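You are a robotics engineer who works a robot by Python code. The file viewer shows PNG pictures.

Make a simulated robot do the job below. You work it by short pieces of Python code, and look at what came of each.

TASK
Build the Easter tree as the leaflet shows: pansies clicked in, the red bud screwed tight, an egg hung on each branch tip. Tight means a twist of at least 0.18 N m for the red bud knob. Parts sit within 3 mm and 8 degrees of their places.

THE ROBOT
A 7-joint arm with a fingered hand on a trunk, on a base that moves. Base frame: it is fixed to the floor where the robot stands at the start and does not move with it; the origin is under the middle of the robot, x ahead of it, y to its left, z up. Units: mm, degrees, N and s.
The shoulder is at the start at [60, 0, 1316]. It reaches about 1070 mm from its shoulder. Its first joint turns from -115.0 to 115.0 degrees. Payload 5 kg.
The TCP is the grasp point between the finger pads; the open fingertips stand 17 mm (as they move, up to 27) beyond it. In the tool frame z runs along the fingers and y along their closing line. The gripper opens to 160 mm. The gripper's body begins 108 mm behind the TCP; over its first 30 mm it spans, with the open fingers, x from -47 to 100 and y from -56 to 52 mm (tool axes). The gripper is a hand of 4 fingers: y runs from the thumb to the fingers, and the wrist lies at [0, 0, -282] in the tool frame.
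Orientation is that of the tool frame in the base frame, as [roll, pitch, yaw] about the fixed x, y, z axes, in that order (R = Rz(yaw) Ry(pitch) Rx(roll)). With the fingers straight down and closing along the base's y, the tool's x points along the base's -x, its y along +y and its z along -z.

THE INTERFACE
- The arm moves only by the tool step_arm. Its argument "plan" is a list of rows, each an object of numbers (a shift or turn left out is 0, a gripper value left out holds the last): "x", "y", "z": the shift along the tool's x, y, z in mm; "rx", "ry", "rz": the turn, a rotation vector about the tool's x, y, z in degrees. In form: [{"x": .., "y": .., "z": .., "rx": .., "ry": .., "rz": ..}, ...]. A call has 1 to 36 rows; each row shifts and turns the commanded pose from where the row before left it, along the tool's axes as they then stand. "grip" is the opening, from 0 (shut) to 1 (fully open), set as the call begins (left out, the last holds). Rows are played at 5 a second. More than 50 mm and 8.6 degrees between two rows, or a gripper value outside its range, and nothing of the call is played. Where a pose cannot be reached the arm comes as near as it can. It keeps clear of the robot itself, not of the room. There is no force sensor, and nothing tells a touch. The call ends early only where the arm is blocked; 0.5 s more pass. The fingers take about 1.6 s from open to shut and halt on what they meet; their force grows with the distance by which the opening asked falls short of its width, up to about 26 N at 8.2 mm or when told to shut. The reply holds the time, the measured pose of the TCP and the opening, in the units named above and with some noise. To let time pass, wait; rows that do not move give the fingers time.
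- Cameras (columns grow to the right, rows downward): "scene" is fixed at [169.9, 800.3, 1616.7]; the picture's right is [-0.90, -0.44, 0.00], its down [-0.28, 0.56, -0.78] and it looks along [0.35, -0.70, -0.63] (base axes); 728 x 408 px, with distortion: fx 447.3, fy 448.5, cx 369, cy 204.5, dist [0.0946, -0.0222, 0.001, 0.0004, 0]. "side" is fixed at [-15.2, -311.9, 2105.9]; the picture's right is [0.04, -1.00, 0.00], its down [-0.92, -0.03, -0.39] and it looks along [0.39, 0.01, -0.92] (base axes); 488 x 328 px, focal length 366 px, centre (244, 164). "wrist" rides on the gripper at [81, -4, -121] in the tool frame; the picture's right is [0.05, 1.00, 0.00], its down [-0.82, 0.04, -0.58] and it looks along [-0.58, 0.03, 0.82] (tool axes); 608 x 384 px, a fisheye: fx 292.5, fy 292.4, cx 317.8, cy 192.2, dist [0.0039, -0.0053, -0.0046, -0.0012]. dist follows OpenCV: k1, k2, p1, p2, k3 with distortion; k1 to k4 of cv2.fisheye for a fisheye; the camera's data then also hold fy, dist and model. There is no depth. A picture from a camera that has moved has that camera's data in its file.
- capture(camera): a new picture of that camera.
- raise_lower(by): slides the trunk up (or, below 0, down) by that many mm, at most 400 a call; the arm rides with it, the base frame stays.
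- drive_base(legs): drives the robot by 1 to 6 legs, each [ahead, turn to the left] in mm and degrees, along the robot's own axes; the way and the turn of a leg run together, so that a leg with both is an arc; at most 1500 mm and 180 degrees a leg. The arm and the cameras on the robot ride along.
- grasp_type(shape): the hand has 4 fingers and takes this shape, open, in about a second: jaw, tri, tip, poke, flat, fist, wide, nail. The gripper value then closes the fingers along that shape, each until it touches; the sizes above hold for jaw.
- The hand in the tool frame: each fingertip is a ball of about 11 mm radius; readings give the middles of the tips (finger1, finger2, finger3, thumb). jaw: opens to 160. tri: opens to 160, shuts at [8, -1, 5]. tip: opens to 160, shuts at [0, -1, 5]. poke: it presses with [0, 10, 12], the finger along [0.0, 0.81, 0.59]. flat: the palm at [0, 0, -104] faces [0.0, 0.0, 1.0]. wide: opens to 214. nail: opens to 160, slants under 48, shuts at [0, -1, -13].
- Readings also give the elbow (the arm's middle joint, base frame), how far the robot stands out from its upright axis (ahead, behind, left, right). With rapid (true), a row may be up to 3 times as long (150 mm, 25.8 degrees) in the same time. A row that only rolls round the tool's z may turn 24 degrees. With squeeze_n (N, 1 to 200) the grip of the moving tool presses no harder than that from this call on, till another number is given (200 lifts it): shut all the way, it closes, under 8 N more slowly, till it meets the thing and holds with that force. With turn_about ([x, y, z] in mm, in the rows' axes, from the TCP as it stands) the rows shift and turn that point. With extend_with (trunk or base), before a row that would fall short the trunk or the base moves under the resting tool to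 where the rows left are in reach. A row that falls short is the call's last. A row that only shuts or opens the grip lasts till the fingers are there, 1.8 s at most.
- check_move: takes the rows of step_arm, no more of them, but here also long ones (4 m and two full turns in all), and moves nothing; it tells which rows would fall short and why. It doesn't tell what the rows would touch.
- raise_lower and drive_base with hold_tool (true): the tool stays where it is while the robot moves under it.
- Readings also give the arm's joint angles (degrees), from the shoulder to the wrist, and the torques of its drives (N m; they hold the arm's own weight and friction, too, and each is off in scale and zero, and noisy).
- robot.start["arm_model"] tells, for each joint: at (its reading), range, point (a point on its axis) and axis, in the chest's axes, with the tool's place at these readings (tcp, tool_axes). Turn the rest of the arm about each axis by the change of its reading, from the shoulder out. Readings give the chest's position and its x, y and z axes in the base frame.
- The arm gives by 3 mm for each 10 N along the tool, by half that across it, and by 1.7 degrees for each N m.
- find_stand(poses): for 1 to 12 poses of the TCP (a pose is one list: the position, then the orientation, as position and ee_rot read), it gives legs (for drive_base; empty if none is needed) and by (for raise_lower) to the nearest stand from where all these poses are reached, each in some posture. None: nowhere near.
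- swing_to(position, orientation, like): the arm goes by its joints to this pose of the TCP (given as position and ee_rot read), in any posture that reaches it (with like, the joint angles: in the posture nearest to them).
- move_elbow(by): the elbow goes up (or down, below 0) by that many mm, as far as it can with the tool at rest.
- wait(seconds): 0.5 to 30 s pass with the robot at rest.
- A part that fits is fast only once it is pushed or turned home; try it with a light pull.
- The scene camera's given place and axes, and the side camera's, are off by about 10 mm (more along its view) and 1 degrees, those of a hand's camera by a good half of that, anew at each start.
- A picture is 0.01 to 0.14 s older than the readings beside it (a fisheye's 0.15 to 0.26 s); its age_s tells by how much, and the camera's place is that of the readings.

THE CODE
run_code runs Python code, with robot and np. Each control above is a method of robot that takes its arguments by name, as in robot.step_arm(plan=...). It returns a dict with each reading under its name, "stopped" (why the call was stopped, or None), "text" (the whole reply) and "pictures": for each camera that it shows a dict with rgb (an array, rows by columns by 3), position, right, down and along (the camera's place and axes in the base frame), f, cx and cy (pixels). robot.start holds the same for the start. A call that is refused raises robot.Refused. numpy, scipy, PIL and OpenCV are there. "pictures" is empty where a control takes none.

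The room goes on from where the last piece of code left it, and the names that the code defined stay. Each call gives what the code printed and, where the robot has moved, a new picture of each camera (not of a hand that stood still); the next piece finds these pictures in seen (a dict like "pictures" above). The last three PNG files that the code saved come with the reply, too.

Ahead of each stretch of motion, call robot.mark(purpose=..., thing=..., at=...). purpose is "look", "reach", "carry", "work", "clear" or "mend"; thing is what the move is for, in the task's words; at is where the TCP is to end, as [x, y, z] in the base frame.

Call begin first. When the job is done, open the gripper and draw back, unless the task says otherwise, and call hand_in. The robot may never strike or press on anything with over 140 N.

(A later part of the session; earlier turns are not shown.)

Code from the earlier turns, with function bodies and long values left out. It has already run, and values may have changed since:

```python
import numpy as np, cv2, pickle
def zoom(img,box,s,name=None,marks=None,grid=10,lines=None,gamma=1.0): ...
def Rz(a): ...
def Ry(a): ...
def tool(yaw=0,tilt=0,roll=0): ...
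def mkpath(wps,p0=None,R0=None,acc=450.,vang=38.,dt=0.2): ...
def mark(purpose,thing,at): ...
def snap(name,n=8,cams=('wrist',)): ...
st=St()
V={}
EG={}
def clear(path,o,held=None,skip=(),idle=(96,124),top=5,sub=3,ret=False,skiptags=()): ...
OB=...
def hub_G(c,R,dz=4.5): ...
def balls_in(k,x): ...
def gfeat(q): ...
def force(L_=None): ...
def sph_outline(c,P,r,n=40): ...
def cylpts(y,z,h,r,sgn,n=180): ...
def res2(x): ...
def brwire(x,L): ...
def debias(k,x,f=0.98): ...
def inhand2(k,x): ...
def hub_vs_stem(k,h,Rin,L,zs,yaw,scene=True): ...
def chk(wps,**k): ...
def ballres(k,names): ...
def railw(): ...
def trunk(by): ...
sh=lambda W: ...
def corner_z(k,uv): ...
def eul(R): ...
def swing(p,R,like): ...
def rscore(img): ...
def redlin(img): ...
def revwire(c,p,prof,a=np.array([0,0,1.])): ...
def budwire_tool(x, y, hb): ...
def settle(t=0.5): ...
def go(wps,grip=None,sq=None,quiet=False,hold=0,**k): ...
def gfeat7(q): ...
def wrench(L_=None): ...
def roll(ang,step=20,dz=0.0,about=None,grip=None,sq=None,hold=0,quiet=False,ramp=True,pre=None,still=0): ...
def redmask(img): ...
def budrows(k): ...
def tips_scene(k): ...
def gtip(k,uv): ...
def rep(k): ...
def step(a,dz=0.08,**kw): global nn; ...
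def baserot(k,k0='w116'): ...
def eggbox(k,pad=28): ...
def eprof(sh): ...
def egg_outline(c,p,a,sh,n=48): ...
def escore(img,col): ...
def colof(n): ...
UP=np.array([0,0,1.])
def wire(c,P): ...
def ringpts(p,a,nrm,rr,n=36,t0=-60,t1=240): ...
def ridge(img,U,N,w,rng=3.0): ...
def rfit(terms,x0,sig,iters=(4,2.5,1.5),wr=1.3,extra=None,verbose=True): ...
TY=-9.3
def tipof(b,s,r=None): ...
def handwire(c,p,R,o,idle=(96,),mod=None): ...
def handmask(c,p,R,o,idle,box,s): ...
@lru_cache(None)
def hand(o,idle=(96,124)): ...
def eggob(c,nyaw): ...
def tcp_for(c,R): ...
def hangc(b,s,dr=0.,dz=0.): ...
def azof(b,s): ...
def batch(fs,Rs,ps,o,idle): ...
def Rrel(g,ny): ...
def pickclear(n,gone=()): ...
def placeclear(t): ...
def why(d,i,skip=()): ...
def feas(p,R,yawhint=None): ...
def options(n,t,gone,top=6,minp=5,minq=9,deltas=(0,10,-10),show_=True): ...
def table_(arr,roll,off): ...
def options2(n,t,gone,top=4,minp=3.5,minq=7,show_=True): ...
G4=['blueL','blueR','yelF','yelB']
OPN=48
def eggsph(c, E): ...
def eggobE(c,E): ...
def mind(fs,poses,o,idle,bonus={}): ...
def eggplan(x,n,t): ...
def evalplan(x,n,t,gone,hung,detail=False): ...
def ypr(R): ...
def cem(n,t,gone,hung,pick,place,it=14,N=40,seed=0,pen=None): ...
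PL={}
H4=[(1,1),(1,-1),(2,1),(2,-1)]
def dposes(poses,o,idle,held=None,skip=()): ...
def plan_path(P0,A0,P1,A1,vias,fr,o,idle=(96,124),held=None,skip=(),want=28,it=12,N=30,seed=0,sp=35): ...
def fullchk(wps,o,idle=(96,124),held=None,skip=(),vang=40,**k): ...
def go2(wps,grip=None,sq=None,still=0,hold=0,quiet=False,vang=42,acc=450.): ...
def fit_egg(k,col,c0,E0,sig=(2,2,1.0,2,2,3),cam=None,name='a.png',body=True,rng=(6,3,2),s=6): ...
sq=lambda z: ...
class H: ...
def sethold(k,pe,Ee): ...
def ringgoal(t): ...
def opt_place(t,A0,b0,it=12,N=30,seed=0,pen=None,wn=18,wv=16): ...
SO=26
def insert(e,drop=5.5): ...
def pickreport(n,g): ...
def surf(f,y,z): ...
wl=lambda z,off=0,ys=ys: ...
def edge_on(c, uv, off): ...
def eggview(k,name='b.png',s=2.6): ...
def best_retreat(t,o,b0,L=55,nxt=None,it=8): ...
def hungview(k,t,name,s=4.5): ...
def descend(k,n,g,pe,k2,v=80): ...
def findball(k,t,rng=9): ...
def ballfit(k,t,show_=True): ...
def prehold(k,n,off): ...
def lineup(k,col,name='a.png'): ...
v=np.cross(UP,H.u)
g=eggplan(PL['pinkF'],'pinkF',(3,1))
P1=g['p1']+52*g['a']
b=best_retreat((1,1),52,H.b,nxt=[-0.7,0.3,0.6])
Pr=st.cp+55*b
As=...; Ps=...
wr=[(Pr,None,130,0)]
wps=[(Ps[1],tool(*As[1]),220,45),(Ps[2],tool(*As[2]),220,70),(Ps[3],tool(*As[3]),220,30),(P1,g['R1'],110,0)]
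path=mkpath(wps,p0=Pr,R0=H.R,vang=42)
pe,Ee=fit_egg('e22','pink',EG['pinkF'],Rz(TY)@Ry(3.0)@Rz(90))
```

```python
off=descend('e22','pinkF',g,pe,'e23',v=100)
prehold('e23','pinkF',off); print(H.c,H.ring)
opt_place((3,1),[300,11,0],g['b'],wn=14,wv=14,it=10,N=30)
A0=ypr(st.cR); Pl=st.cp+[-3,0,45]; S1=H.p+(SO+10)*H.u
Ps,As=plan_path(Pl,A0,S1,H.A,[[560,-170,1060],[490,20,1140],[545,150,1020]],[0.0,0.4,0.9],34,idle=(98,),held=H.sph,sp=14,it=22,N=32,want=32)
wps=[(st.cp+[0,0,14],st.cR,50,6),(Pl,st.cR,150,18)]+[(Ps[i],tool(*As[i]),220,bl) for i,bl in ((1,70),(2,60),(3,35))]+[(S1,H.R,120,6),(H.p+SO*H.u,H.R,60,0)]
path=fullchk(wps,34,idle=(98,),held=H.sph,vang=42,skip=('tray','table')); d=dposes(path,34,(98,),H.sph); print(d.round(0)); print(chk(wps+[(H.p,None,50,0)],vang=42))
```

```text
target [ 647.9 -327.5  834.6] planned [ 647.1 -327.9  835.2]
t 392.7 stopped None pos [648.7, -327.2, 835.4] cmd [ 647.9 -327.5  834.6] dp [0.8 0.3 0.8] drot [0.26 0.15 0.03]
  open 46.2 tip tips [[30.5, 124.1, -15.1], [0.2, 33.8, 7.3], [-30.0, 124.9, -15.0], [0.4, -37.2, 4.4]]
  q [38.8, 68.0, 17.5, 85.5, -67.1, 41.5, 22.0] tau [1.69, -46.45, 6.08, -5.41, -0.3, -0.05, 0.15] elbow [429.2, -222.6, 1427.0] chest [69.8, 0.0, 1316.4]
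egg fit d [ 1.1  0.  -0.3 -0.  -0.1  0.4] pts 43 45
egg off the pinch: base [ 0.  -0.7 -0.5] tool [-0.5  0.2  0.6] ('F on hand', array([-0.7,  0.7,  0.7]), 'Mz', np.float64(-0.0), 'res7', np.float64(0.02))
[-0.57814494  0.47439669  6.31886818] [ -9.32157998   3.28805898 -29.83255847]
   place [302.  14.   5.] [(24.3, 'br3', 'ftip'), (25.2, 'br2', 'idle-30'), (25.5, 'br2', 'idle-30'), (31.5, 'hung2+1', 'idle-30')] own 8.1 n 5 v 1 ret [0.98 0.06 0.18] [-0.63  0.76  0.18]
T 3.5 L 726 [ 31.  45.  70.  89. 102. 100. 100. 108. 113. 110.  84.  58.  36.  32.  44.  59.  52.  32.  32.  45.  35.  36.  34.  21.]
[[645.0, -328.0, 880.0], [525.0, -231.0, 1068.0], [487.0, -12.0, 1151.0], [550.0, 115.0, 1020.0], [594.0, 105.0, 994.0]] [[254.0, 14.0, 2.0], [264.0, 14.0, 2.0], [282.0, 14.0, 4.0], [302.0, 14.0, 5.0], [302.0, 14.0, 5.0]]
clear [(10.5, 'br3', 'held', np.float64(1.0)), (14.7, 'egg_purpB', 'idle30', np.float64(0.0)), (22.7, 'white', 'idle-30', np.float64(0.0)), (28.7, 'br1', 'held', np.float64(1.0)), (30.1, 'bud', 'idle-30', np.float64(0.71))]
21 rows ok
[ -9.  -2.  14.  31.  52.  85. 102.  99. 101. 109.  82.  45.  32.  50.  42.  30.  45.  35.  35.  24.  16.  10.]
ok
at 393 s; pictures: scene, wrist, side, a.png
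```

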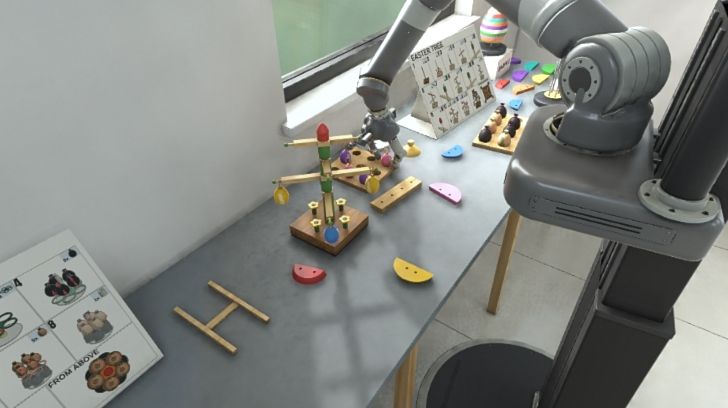

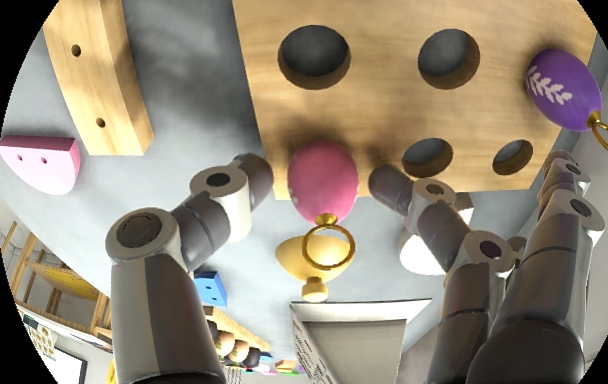

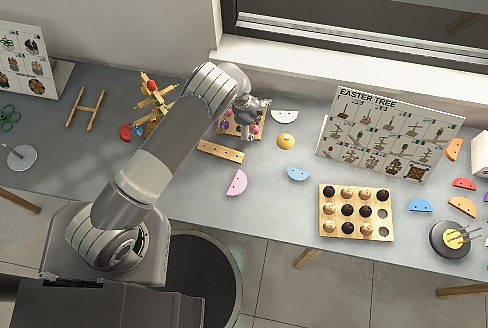

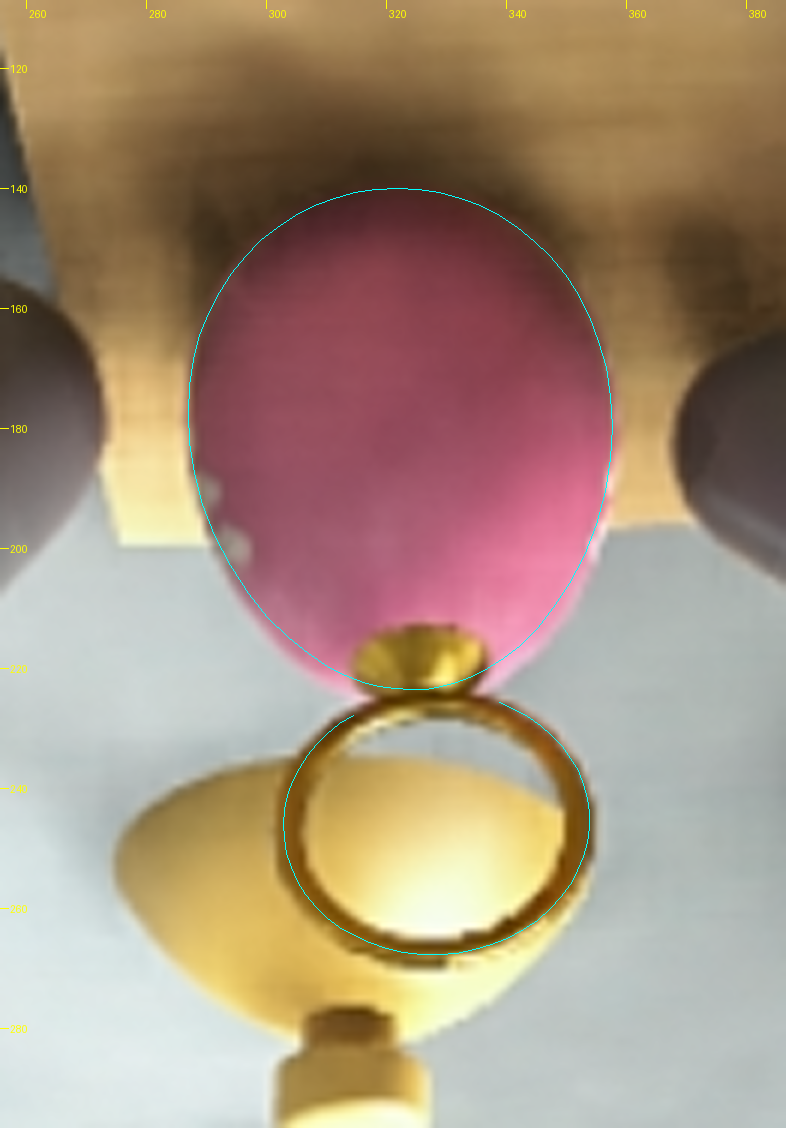

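```python
RR=10.5
wps=[(st.cp+[0,0,14],st.cR,50,6),(Pl,st.cR,150,18),([540,-220,1060],tool(262,12,2),220,70),([480,-10,1158],tool(280,10,4),220,60),([545,120,1020],H.R,190,35),(S1,H.R,110,6),(H.p+SO*H.u,H.R,60,0)]
path=fullchk(wps,34,idle=(98,),held=H.sph,vang=42,skip=('tray','table')); d=dposes(path,34,(98,),H.sph); print(d.round(0))
if d[4:-4].min()>26 and chk(wps+[(H.p,None,50,0)],vang=42)=='ok':
    mark('carry','pink egg',H.p)
    go2(wps,grip=0,sq=8,still=4,hold=2)
    snap('e24',6,('wrist','scene')); e=lineup('e24','pink')
```

```text
clear [(10.5, 'br3', 'held', np.float64(1.0)), (14.7, 'egg_purpB', 'idle30', np.float64(0.0)), (22.7, 'white', 'idle-30', np.float64(0.0)), (28.7, 'br1', 'held', np.float64(1.0)), (30.9, 'hung1+1', 'held', np.float64(0.95))]
22 rows ok
[ -9.  -2.  14.  30.  51.  81.  96.  90.  92. 103.  73.  40.  39.  57.  48.  36.  45.  36.  41.  37.  25.  16.  10.]
t 398.9 stopped None pos [601.2, 97.4, 994.3] cmd [600.   97.3 994. ] dp [1.2 0.1 0.3] drot [ 0.08  0.41 -0.25]
  open 31.4 tip tips [[29.4, 95.0, 4.4], [0.0, 25.3, 5.8], [-29.6, 93.9, 5.0], [0.2, -29.1, 4.4]]
  q [11.5, 39.9, 34.4, 122.9, -81.9, 40.7, 36.0] tau [1.33, -33.31, 7.72, -4.19, -0.29, 0.1, 0.13] elbow [403.2, -31.6, 1590.1] chest [70.4, 0.5, 1316.0]
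egg fit d [-0.4 -0.3  0.3  3.6 -1.1 -0.6] pts 42 46
depth of fit past the prior 1.0 moved across 2.7
ball at [328.5 259.3] fill 0.55
ball: px off [2.5 0. ] shift [0.9 0.7 0.1]
ring from ball: out 12.9 side 3.4 up 0.8 n 4
at 399 s; pictures: scene, wrist, side, a.png
```

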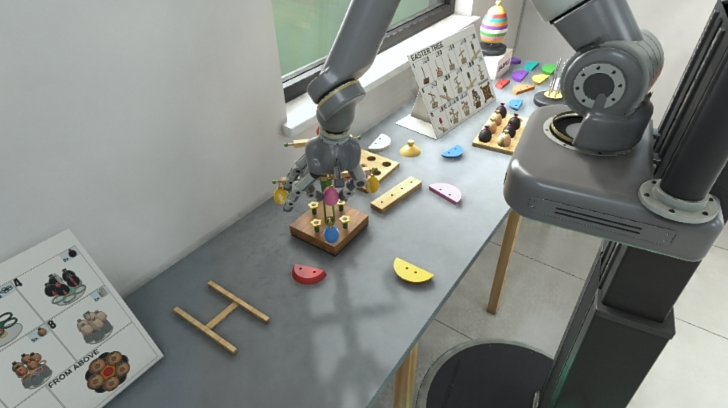

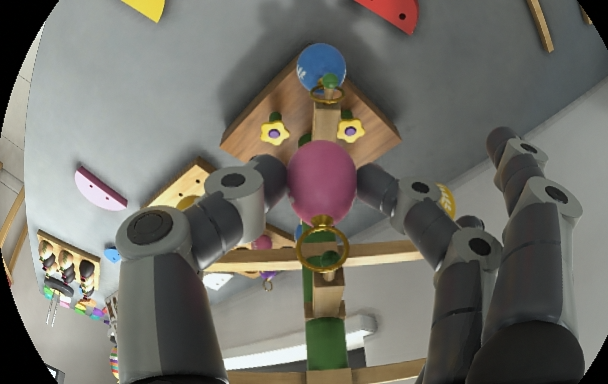

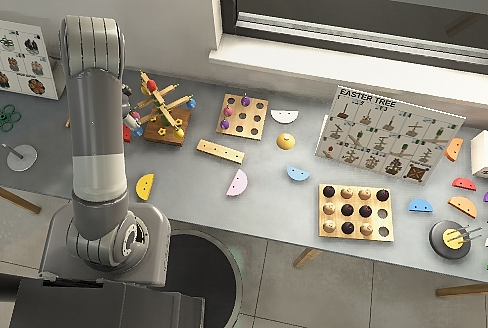

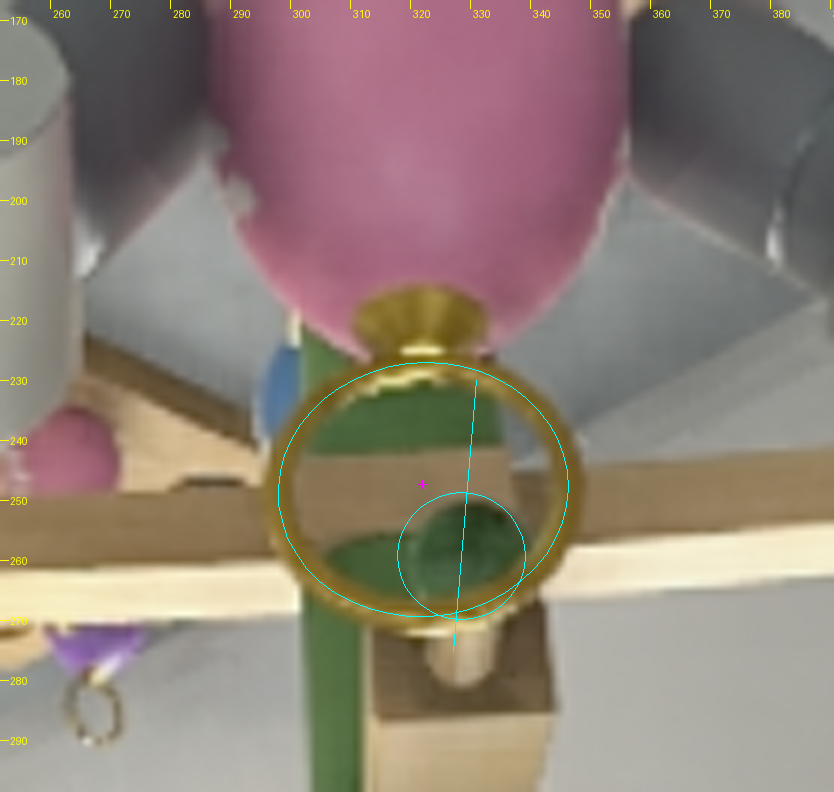

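```python
v=np.cross(UP,H.u); insert(13.6*H.u+3.7*v+0.6*UP,drop=5.3)
snap('e25',6,('wrist','scene')); print(wrench())
zoom(V['e25']['rgb'],(275,205,370,295),9,'b.png',grid=10,gamma=0.7)
```

```text
t 400.4 stopped None pos [618.6, 80.6, 987.5] cmd [617.9  79.3 988.1] dp [ 0.7  1.3 -0.6] drot [ 0.13  0.33 -0.13]
  open 31.4 tip tips [[29.4, 95.0, 4.4], [0.0, 25.3, 5.8], [-29.6, 93.9, 5.0], [0.2, -29.1, 4.4]]
  q [13.7, 41.6, 34.0, 120.7, -82.3, 40.6, 33.0] tau [1.28, -34.01, 8.04, -4.71, -0.19, 0.0, 0.24] elbow [408.7, -44.8, 1583.8] chest [70.1, 0.2, 1315.6]
('F on hand', array([-0.3, -0.7, -0.2]), 'Mz', np.float64(0.06), 'res7', np.float64(0.08))
at 400 s; pictures: scene, wrist, side, b.png
```

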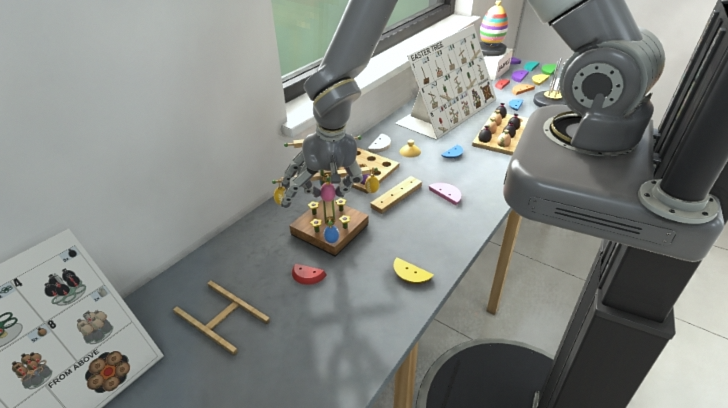

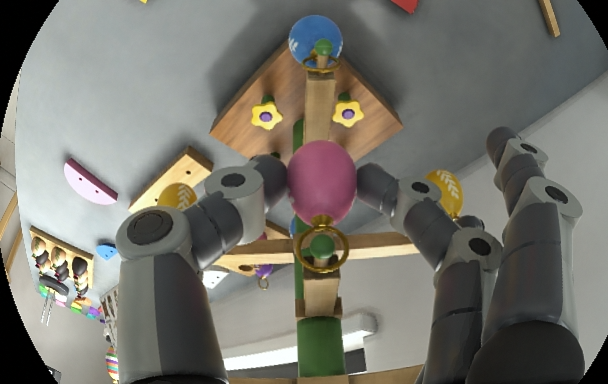

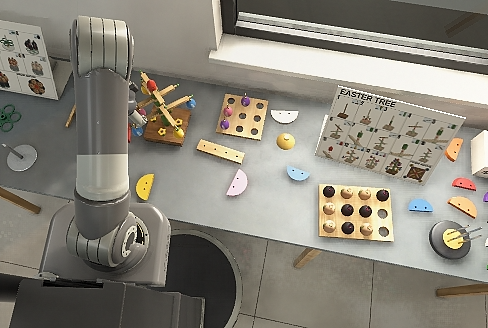

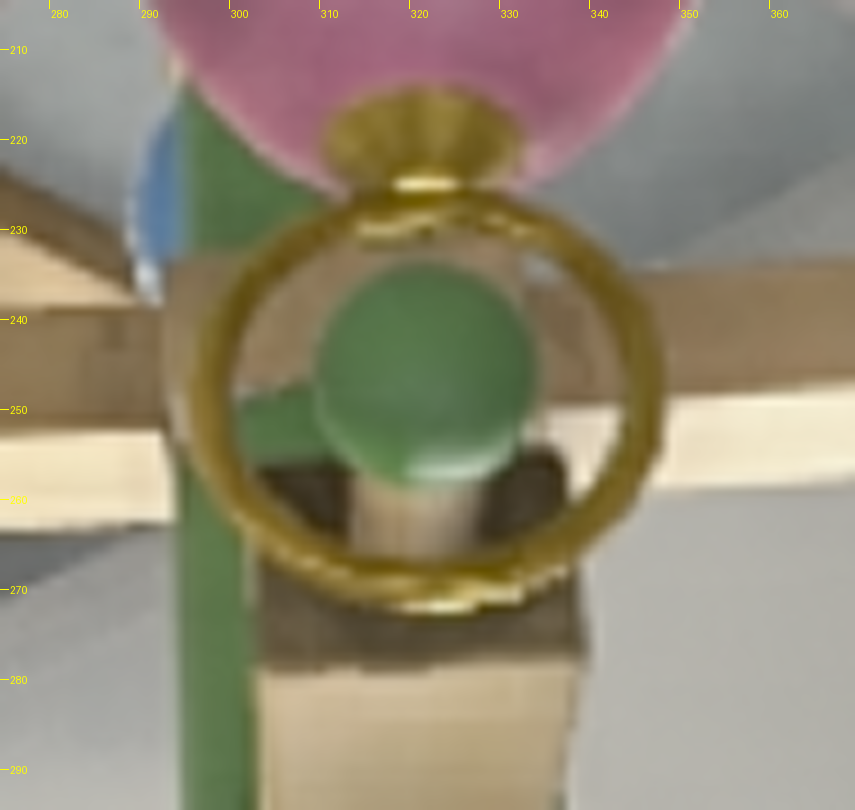

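```python
OB['hung3+1']=eggob(hangc(3,1),azof(3,1))
PL['pinkL']=cem('pinkL',(3,-1),G4+['pinkF'],H4+[(3,1)],(308,10,0),(160,13,0),it=12)
g=eggplan(PL['pinkL'],'pinkL',(3,-1)); pickreport('pinkL',g); P1=g['p1']+52*g['a']
b=best_retreat((3,1),52,H.b,nxt=[-0.7,0.0,0.7]); Pr=st.cp+55*b
Ps,As=plan_path(Pr,H.A,P1,PL['pinkL'][:3],[[500,70,1100],[530,-130,1150],[690,-260,990]],[0.0,0.3,0.7],OPN+4,idle=(124,),sp=16,it=24,N=32,want=32)
wr=[(Pr,None,130,0)]
wps=[(Ps[1],tool(*As[1]),220,45),(Ps[2],tool(*As[2]),220,70),(Ps[3],tool(*As[3]),220,30),(P1,g['R1'],110,0)]
path=mkpath(wps,p0=Pr,R0=H.R,vang=42); print(dposes(path,OPN+4,(124,)).round(0),chk(wr+wps+[(g['p1'],None,80,0)],vang=42)); clear(path,OPN+4,idle=(124,))
```

```text
pinkL (3, -1) cost 1.65 pick [310.  15.   0.] appr [-0.24  0.04] place [163.  15.  -0.] dev [  1.  -0. -12.] ret [0.42 0.22 0.88]
   pick [(9.3, 'own', 'ftip'), (10.0, 'tray', 'ttip'), (10.1, 'tray', 'ttip')]
   place [(16.7, 'br3', 'td'), (18.9, 'br3', 'ftip'), (19.2, 'wall', 'cam')] own 7.1 n 12 v 1
   q [  5.  66. -16.  90.  18.  16. -75.] [-0. 55. -9. 80. -9. 72. 74.]
clear [(4.0, 'tray', 'ttip', np.float64(1.0)), (5.3, 'egg_pinkL', 'ftip', np.float64(0.93)), (12.8, 'egg_purpF', 'td', np.float64(1.0)), (17.7, 'table', 'ttip', np.float64(1.0)), (24.5, 'wall', 'idle-30', np.float64(1.0)), (25.8, 'br1', 'idle30', np.float64(0.0)), (31.1, 'hung1-1', 'idle30', np.float64(0.86)), (43.2, 'sill', 'idle-30', np.float64(0.0))]
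clear [(4.1, 'tray', 'ttip', np.float64(0.0)), (12.2, 'egg_purpF', 'td', np.float64(0.0)), (14.0, 'table', 'idle30', np.float64(0.0)), (18.4, 'sill', 'idle-30', np.float64(1.0)), (24.5, 'wall', 'idle-30', np.float64(0.0)), (31.4, 'hung1-1', 'idle30', np.float64(0.0))]
retreat [-0.65  0.53  0.54] [ 7.8 12.3 15.3 21.5 33.2] [(26.0, 'br2', 'idle-30'), (26.6, 'br3', 'ftip'), (31.0, 'hung2+1', 'idle-30')]
T 3.1 L 672 [32. 55. 66. 63. 61. 42. 32. 37. 37. 46. 43. 33. 41. 57. 44. 35. 42. 57. 51. 38. 22.]
[[582.0, 109.0, 1018.0], [552.0, 123.0, 1087.0], [574.0, -107.0, 1170.0], [684.0, -226.0, 992.0], [712.0, -218.0, 887.0]] [[302.0, 14.0, 5.0], [304.0, 14.0, 4.0], [305.0, 14.0, 4.0], [307.0, 15.0, 2.0], [310.0, 15.0, 0.0]]
[29. 29. 39. 59. 65. 47. 32. 35. 34. 30. 47. 47. 35. 52. 55. 45. 37. 29. 18. 16.] ok
clear [(16.3, 'egg_pinkL', 'ftip', np.float64(1.0)), (19.3, 'egg_purpF', 'ttip', np.float64(1.0)), (26.0, 'br1', 'idle30', np.float64(1.0)), (27.1, 'bud', 'idle30', np.float64(0.46)), (28.9, 'br3', 'ftip', np.float64(0.02))]
at 400 s; pictures: scene, wrist, side
```

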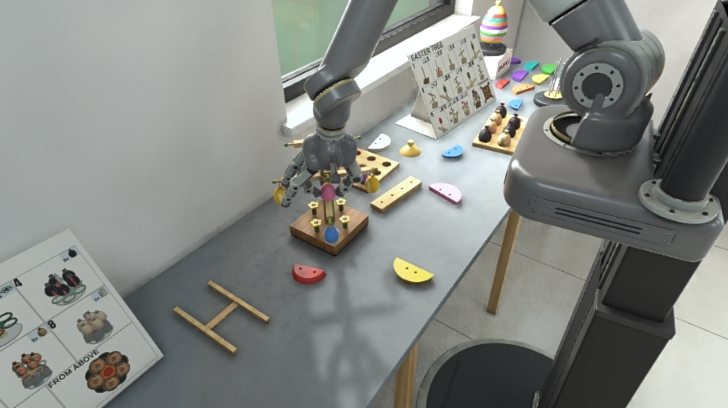

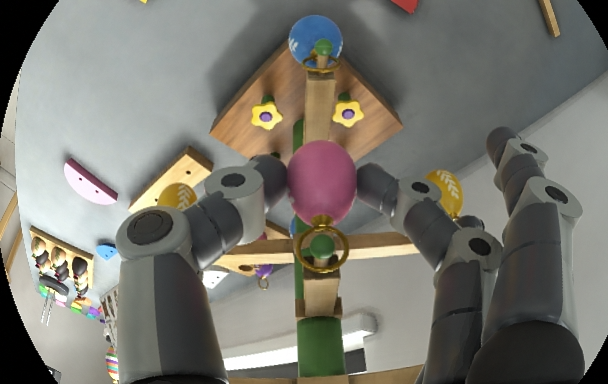

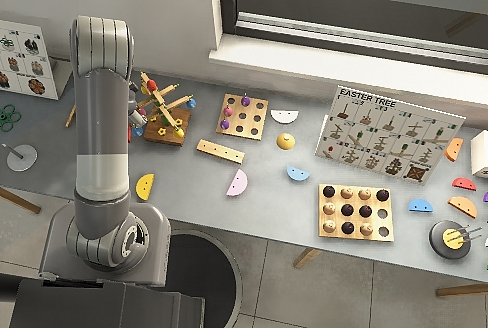

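```python
wps=[([545,118,1095],tool(303,12,4),220,45),([558,-100,1182],tool(305,9,3),220,70),([684,-230,990],tool(308,14,1),220,30),(P1,g['R1'],120,0)]
path=mkpath(wps,p0=Pr,R0=H.R,vang=42); d=dposes(path,OPN+4,(124,)); ok=chk(wr+wps+[(g['p1'],None,80,0)],vang=42); print(d.round(0),ok)
if ok=='ok' and d[:-3].min()>25:
    mark('clear','pink egg',Pr)
    go2(wr,grip=52/160,still=3,hold=1)
    snap('e26',1,('wrist','scene')); hungview('e26',(3,1),'c.png')
    mark('reach','pink egg',g['p1'])
    go2(wps,grip=OPN/160,hold=2)
    snap('e27',6); pe,Ee=fit_egg('e27','pink',EG['pinkL'],Rz(TY)@Ry(3.0)@Rz(90)); eggview('e27'); print(wrench())
```

```text
[29. 29. 37. 61. 73. 52. 40. 51. 47. 35. 40. 57. 36. 45. 62. 46. 39. 29. 18. 16.] ok
t 403.0 stopped None pos [584.2, 110.2, 1019.2] cmd [ 582.1  108.7 1017.7] dp [2.1 1.5 1.5] drot [0.2  0.03 0.04]
  open 51.1 tip tips [[29.9, 125.6, -16.0], [0.1, 36.1, 7.2], [-29.0, 124.9, -14.6], [-0.4, -38.4, 3.9]]
  q [12.1, 35.8, 37.6, 125.7, -79.1, 42.1, 35.5] tau [1.94, -29.78, 8.21, -5.16, -0.19, 0.25, 0.1] elbow [381.1, -27.0, 1610.6] chest [70.2, 0.3, 1315.6]
t 407.3 stopped None pos [713.4, -218.1, 889.3] cmd [ 711.8 -217.9  887.2] dp [ 1.6 -0.2  2.1] drot [-0.08  0.03  0.1 ]
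  open 47.6 tip tips [[29.9, 125.6, -16.0], [0.6, 33.3, 6.3], [-29.0, 124.9, -14.6], [-0.2, -36.5, 4.0]]
  q [36.5, 60.7, 25.2, 96.1, -79.5, 33.8, -10.1] tau [1.6, -43.81, 8.75, -4.95, -0.27, -0.19, 0.18] elbow [425.5, -198.4, 1475.4] chest [70.2, 0.1, 1316.4]
egg fit d [ 0.2  0.8 -0.  -0.4 -0.6 -0.1] pts 51 46
('F on hand', array([-0.2, -0.1, -0.8]), 'Mz', np.float64(0.01), 'res7', np.float64(0.06))
at 407 s; pictures: scene, wrist, side, c.png, a.png, b.png
```

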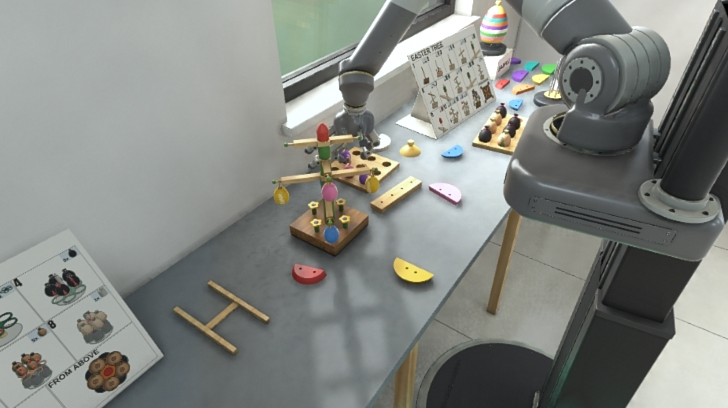

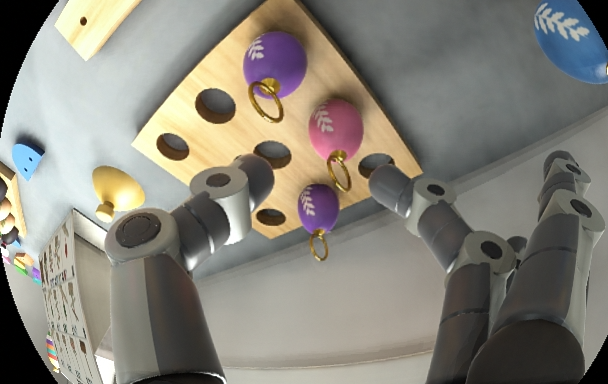

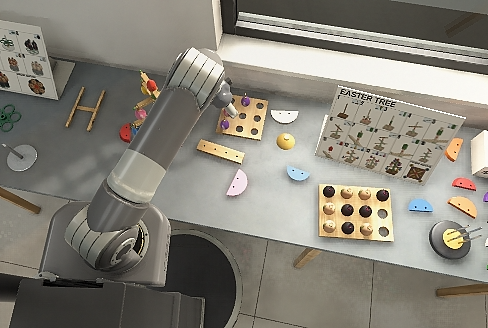

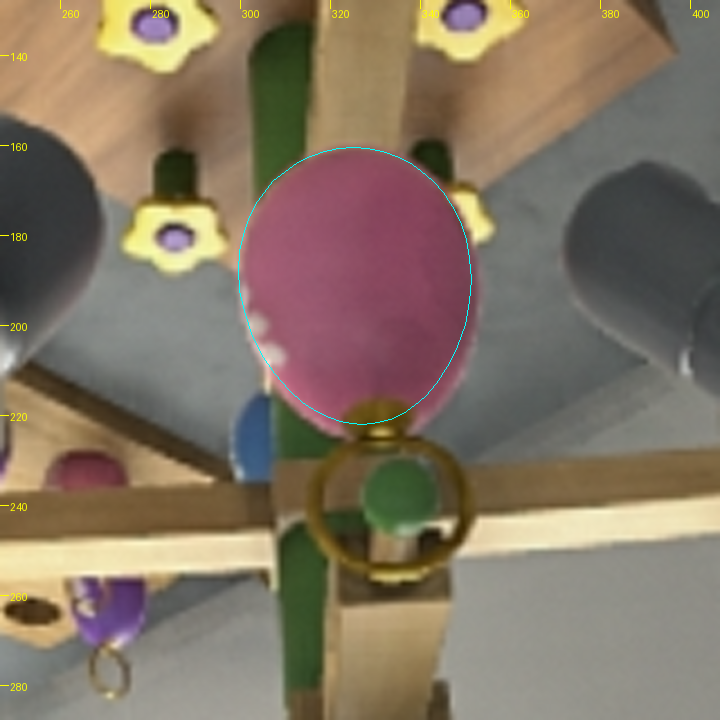

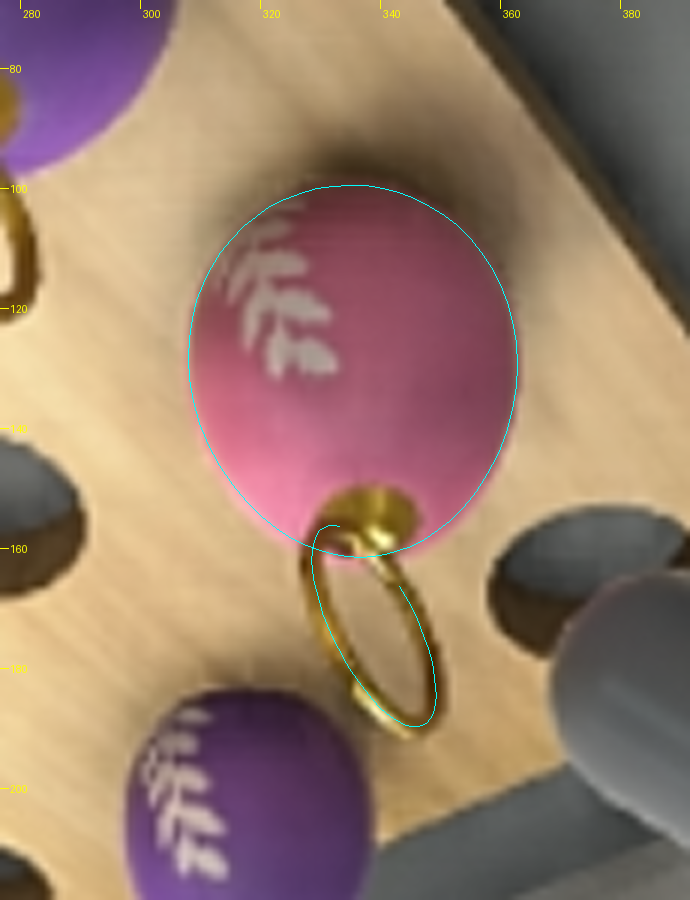

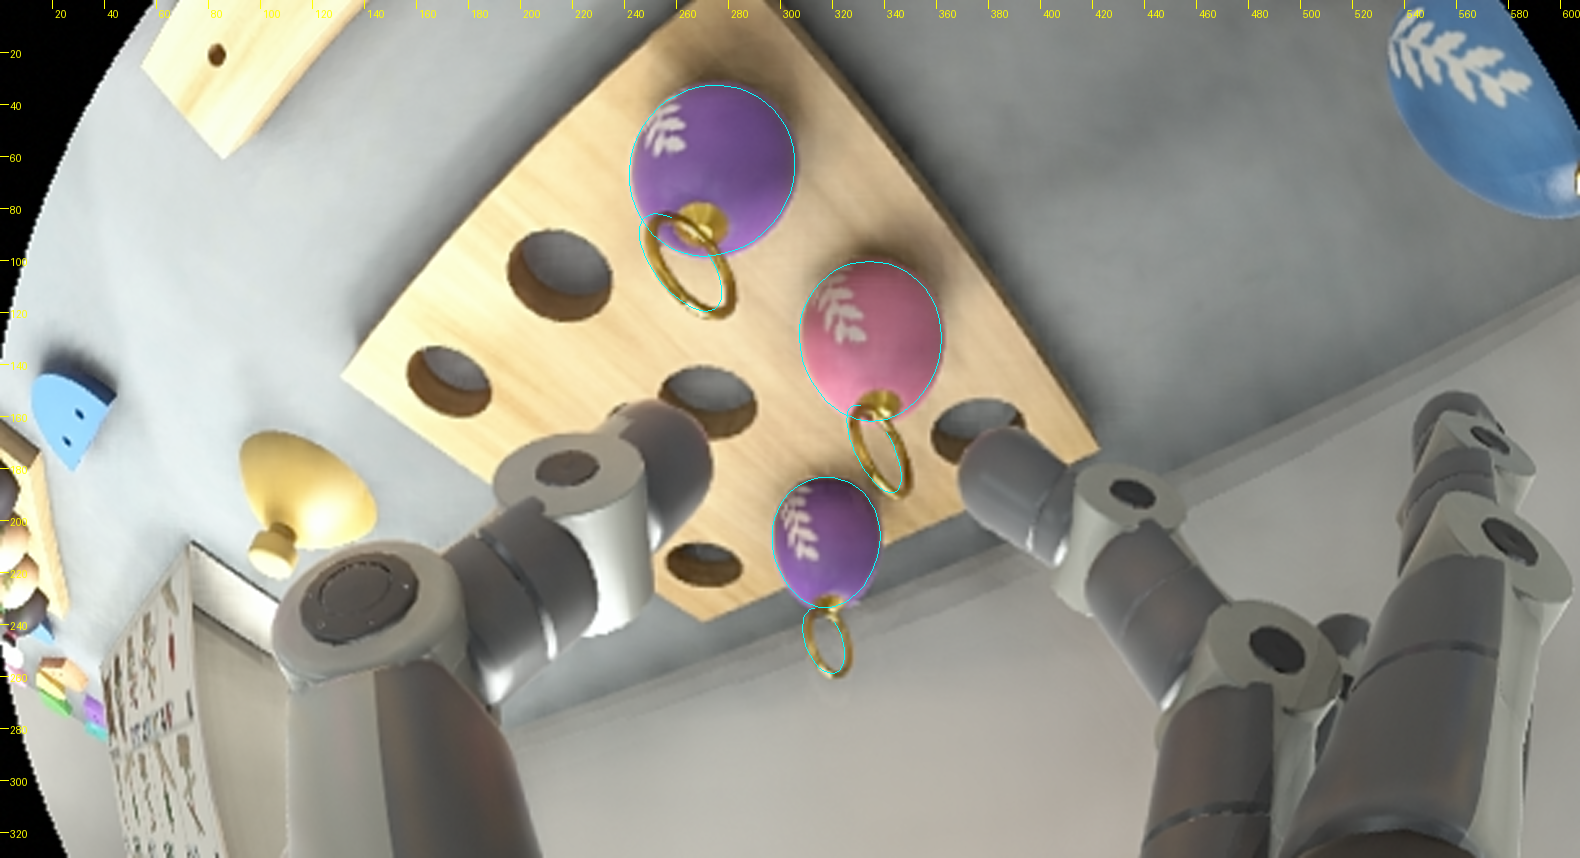

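```python
off=descend('e27','pinkL',g,pe,'e28',v=100)
prehold('e28','pinkL',off); print(H.c,H.ring)
opt_place((3,-1),[163,13,0],g['b'],wn=15,wv=14,it=12,N=30)
A0=ypr(st.cR); Pl=st.cp+[-6,0,50]; S1=H.p+(SO+4)*H.u
Ps,As=plan_path(Pl,A0,S1,H.A,[[690,-215,950],[700,-150,995]],[0.4,0.9],34,idle=(98,),held=H.sph,sp=16,it=22,N=32,want=30)
wps=[(st.cp+[0,0,14],st.cR,50,6),(Pl,st.cR,150,18)]+[(Ps[i],tool(*As[i]),220,bl) for i,bl in ((1,70),(2,40))]+[(S1,H.R,140,3),(H.p+SO*H.u,H.R,60,0)]
path=fullchk(wps,34,idle=(98,),held=H.sph,vang=42,skip=('tray','table')); d=dposes(path,34,(98,),H.sph); print(d.round(0)); print(chk(wps+[(H.p,None,50,0)],vang=42))
```

```text
target [ 724.2 -218.4  834.2] planned [ 724.5 -219.9  835.2]
t 408.6 stopped None pos [723.7, -220.8, 835.8] cmd [ 724.2 -218.4  834.2] dp [-0.5 -2.4  1.6] drot [-0.08  0.03  0.1 ]
  open 47.6 tip tips [[29.9, 125.6, -16.0], [0.6, 33.3, 6.3], [-29.0, 124.9, -14.6], [-0.2, -36.5, 4.0]]
  q [33.7, 67.7, 22.4, 90.0, -81.0, 31.6, -7.9] tau [1.04, -45.09, 8.02, -4.84, -0.23, -0.17, 0.14] elbow [447.9, -192.8, 1428.6] chest [70.0, 0.1, 1316.4]
egg fit d [ 0.2  0.2 -0.  -0.3 -0.4 -0.4] pts 45 47
egg off the pinch: base [ 0.5  0.7 -0. ] tool [0.2 0.8 0. ] ('F on hand', array([-0.4, -0.3, -0.1]), 'Mz', np.float64(-0.02), 'res7', np.float64(0.02))
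[0.15958218 0.49279313 5.67004982] [-10.61939481   1.95036623 -30.00878334]
   place [164.  13.   3.] [(18.0, 'br3', 'td'), (18.1, 'br3', 'ftip'), (22.7, 'wall', 'cam'), (26.0, 'bud', 'palm')] own 8.1 n 12 v 3 ret [0.36 0.2  0.91] [ 0.38 -0.17  0.91]
T 3.9 L 372 [20. 27. 41. 56. 62. 73. 80. 74. 52. 35. 23. 19. 16.]
[[718.0, -218.0, 884.0], [655.0, -265.0, 1012.0], [721.0, -149.0, 973.0], [727.0, -69.0, 994.0]] [[310.0, 15.0, 0.0], [228.0, 14.0, 2.0], [164.0, 13.0, 3.0], [164.0, 13.0, 3.0]]
clear [(10.5, 'egg_purpF', 'td', np.float64(0.0)), (11.1, 'br3', 'held', np.float64(1.0)), (20.0, 'wall', 'cam', np.float64(0.88)), (23.5, 'br1', 'held', np.float64(0.92)), (25.5, 'hung1-1', 'held', np.float64(0.92))]
24 rows ok
[-9. -2. 14. 19. 22. 26. 33. 42. 51. 58. 61. 66. 72. 77. 79. 75. 60. 47. 37. 28. 22. 17. 15. 18. 11.]
ok
at 409 s; pictures: scene, wrist, side, a.png
```

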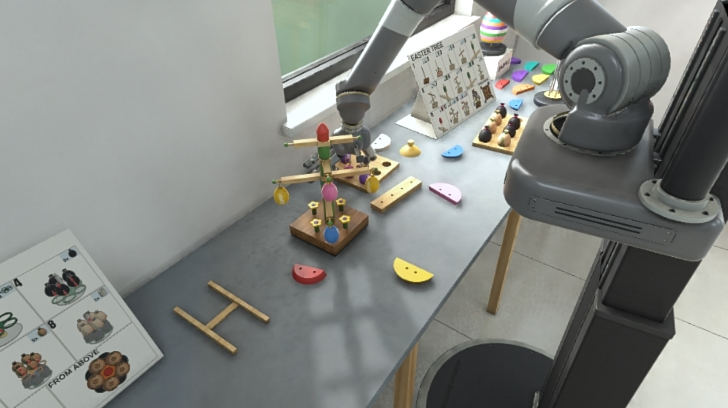

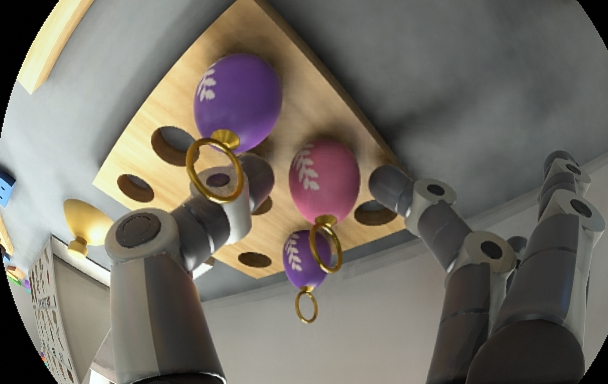

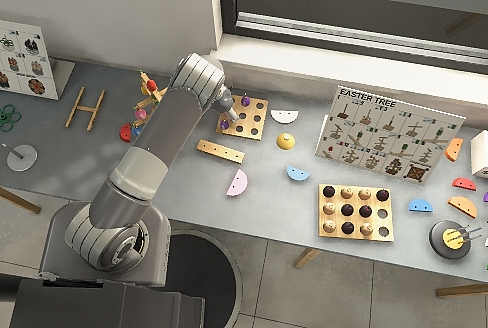

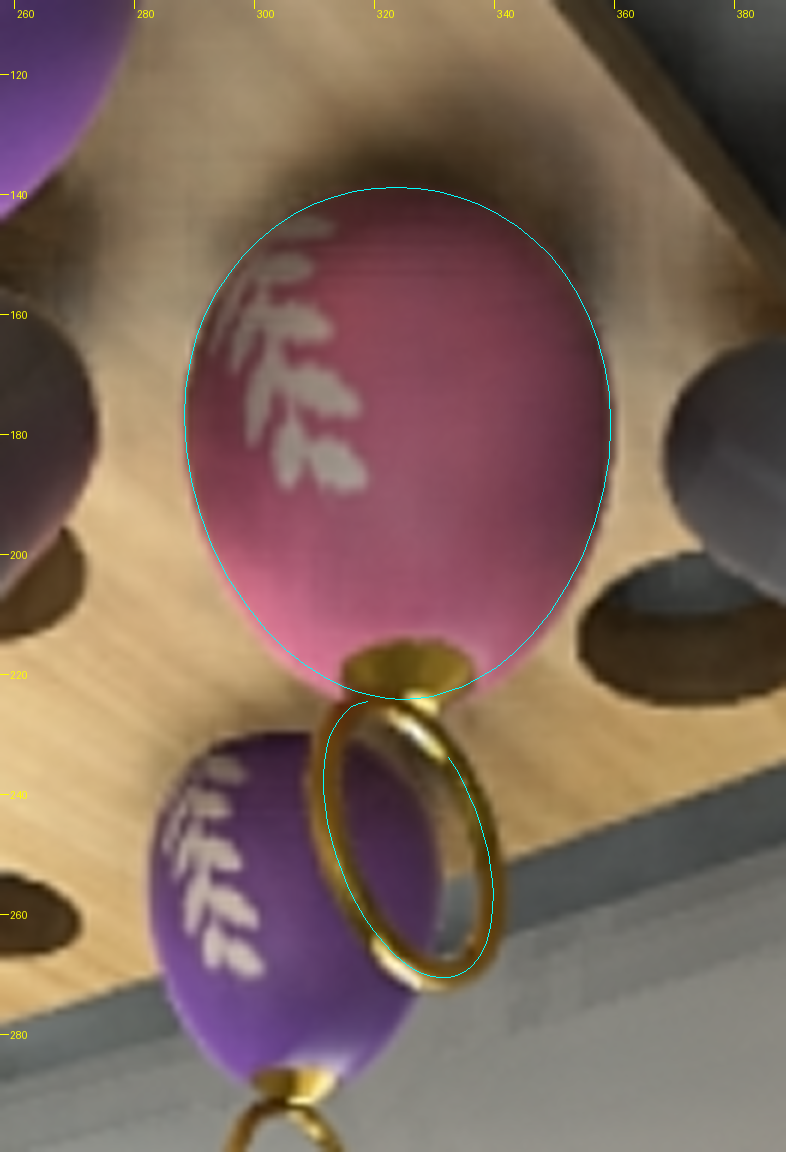

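```python
S1=H.p+(SO+10)*H.u
wps=[(st.cp+[0,0,14],st.cR,50,6),(Pl,st.cR,150,18),([675,-235,975],tool(240,12,2),220,70),([715,-135,992],tool(168,11,3),220,40),(S1,H.R,130,6),(H.p+SO*H.u,H.R,60,0)]
path=fullchk(wps,34,idle=(98,),held=H.sph,vang=42,skip=('tray','table')); d=dposes(path,34,(98,),H.sph); print(d.round(0))
print('ring',[round(float(min(f((p+R@H.ring)[None])[0] for f in OB.values()))) for p,R in path[-7:]])
if d[4:-3].min()>18 and chk(wps+[(H.p,None,50,0)],vang=42)=='ok':
    mark('carry','pink egg',H.p)
    go2(wps,grip=0,sq=8,still=4,hold=2)
    snap('e29',6,('wrist','scene')); e=lineup('e29','pink')
```

```text
clear [(5.5, 'br3', 'tm', np.float64(0.85)), (10.5, 'egg_purpF', 'td', np.float64(0.0)), (22.6, 'wall', 'cam', np.float64(0.96)), (28.8, 'br1', 'held', np.float64(0.98)), (29.5, 'hung1-1', 'held', np.float64(0.93))]
23 rows ok
[-9. -2. 14. 19. 19. 23. 27. 33. 41. 50. 55. 57. 59. 60. 63. 61. 42. 25. 12.  7.  7. 11. 18. 11.]
ring [111, 98, 86, 63, 38, 18, 9]
at 409 s; pictures: scene, wrist, side
```

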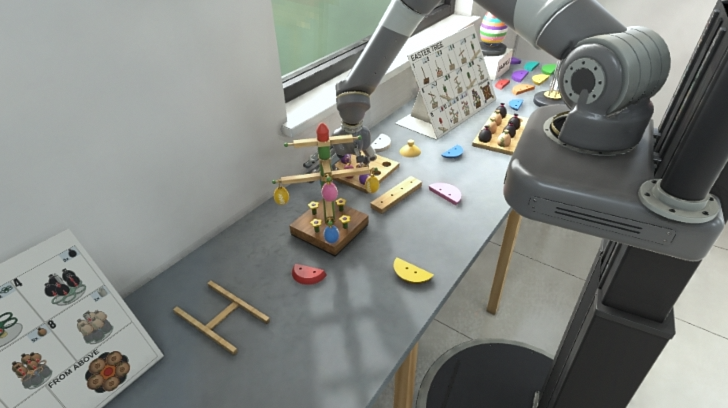

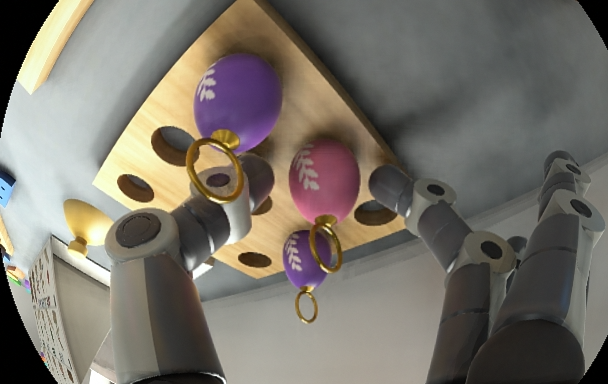

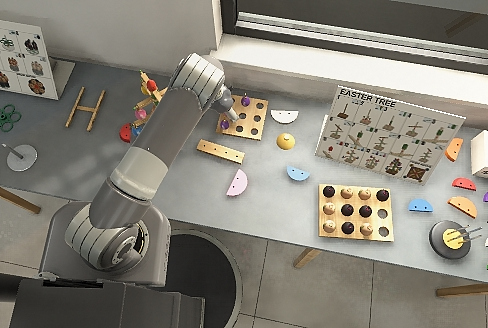

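```python
best=None
for x2 in (725,735,745):
  for y2 in (-150,-125):
    for z2 in (975,992):
      for tl in (2,8):
        w=[(st.cp+[0,0,14],st.cR,50,6),(Pl,st.cR,150,18),([680,-235,965],tool(240,10,2),220,70),([x2,y2,z2],tool(166,tl,3),220,40),(S1,H.R,130,6),(H.p+SO*H.u,H.R,60,0)]
        path=mkpath(w,vang=42); d=dposes(path,34,(98,),H.sph); s=np.sum(np.maximum(28-d[7:-2],0)**2)
        if best is None or s<best[0]: best=(s,w,d,(x2,y2,z2,tl))
print(best[3],best[2].round(0)); wps=best[1]; path=fullchk(wps,34,idle=(98,),held=H.sph,vang=42,skip=('tray','table'))
```

```text
(745, -150, 992, 2) [-9. -2. 14. 19. 18. 21. 25. 30. 36. 43. 50. 51. 51. 50. 50. 51. 50. 37. 29. 26. 22. 19. 20. 18. 11.]
clear [(10.5, 'egg_purpF', 'td', np.float64(0.0)), (11.1, 'br3', 'held', np.float64(1.0)), (19.4, 'wall', 'cam', np.float64(0.88)), (28.8, 'br1', 'held', np.float64(0.98)), (30.0, 'hung1-1', 'held', np.float64(0.94))]
24 rows ok
at 409 s; pictures: scene, wrist, side
```

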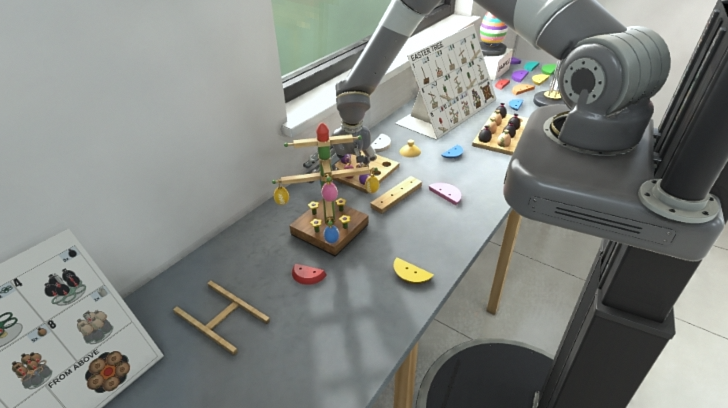

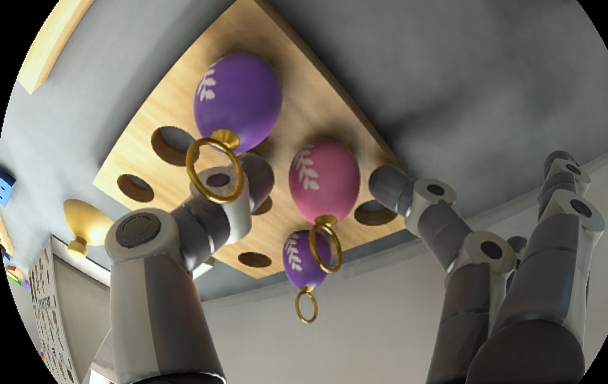

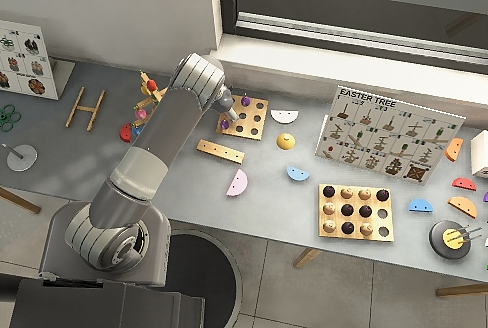

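```python
print(chk(wps+[(H.p,None,50,0)],vang=42))
mark('carry','pink egg',H.p)
go2(wps,grip=0,sq=8,still=4,hold=2)
snap('e29',6,('wrist','scene')); e=lineup('e29','pink')
```

```text
ok
t 415.6 stopped None pos [724.3, -64.8, 994.2] cmd [724.1 -66.1 993.7] dp [0.2 1.3 0.5] drot [ 0.3  -0.04 -0.  ]
  open 31.2 tip tips [[30.2, 95.0, 5.1], [-0.3, 25.7, 5.8], [-29.8, 99.1, 3.4], [0.2, -28.0, 4.2]]
  q [18.6, 58.0, 20.1, 75.1, -40.3, 75.7, 90.0] tau [1.95, -46.4, 7.23, -7.92, 0.08, 0.62, 0.03] elbow [463.9, -96.3, 1487.3] chest [69.2, -0.0, 1314.6]
egg fit d [ 0.8 -0.  -0.2 -3.3  4.  -0.8] pts 47 47
depth of fit past the prior -2.4 moved across 3.3
ball at [301.3 262.4] fill 0.66
ball: px off [-1.5  3.5] shift [-1.1  1.   1.1]
ring from ball: out 15.5 side 3.3 up -1.9 n 13
at 416 s; pictures: scene, wrist, side, a.png
```

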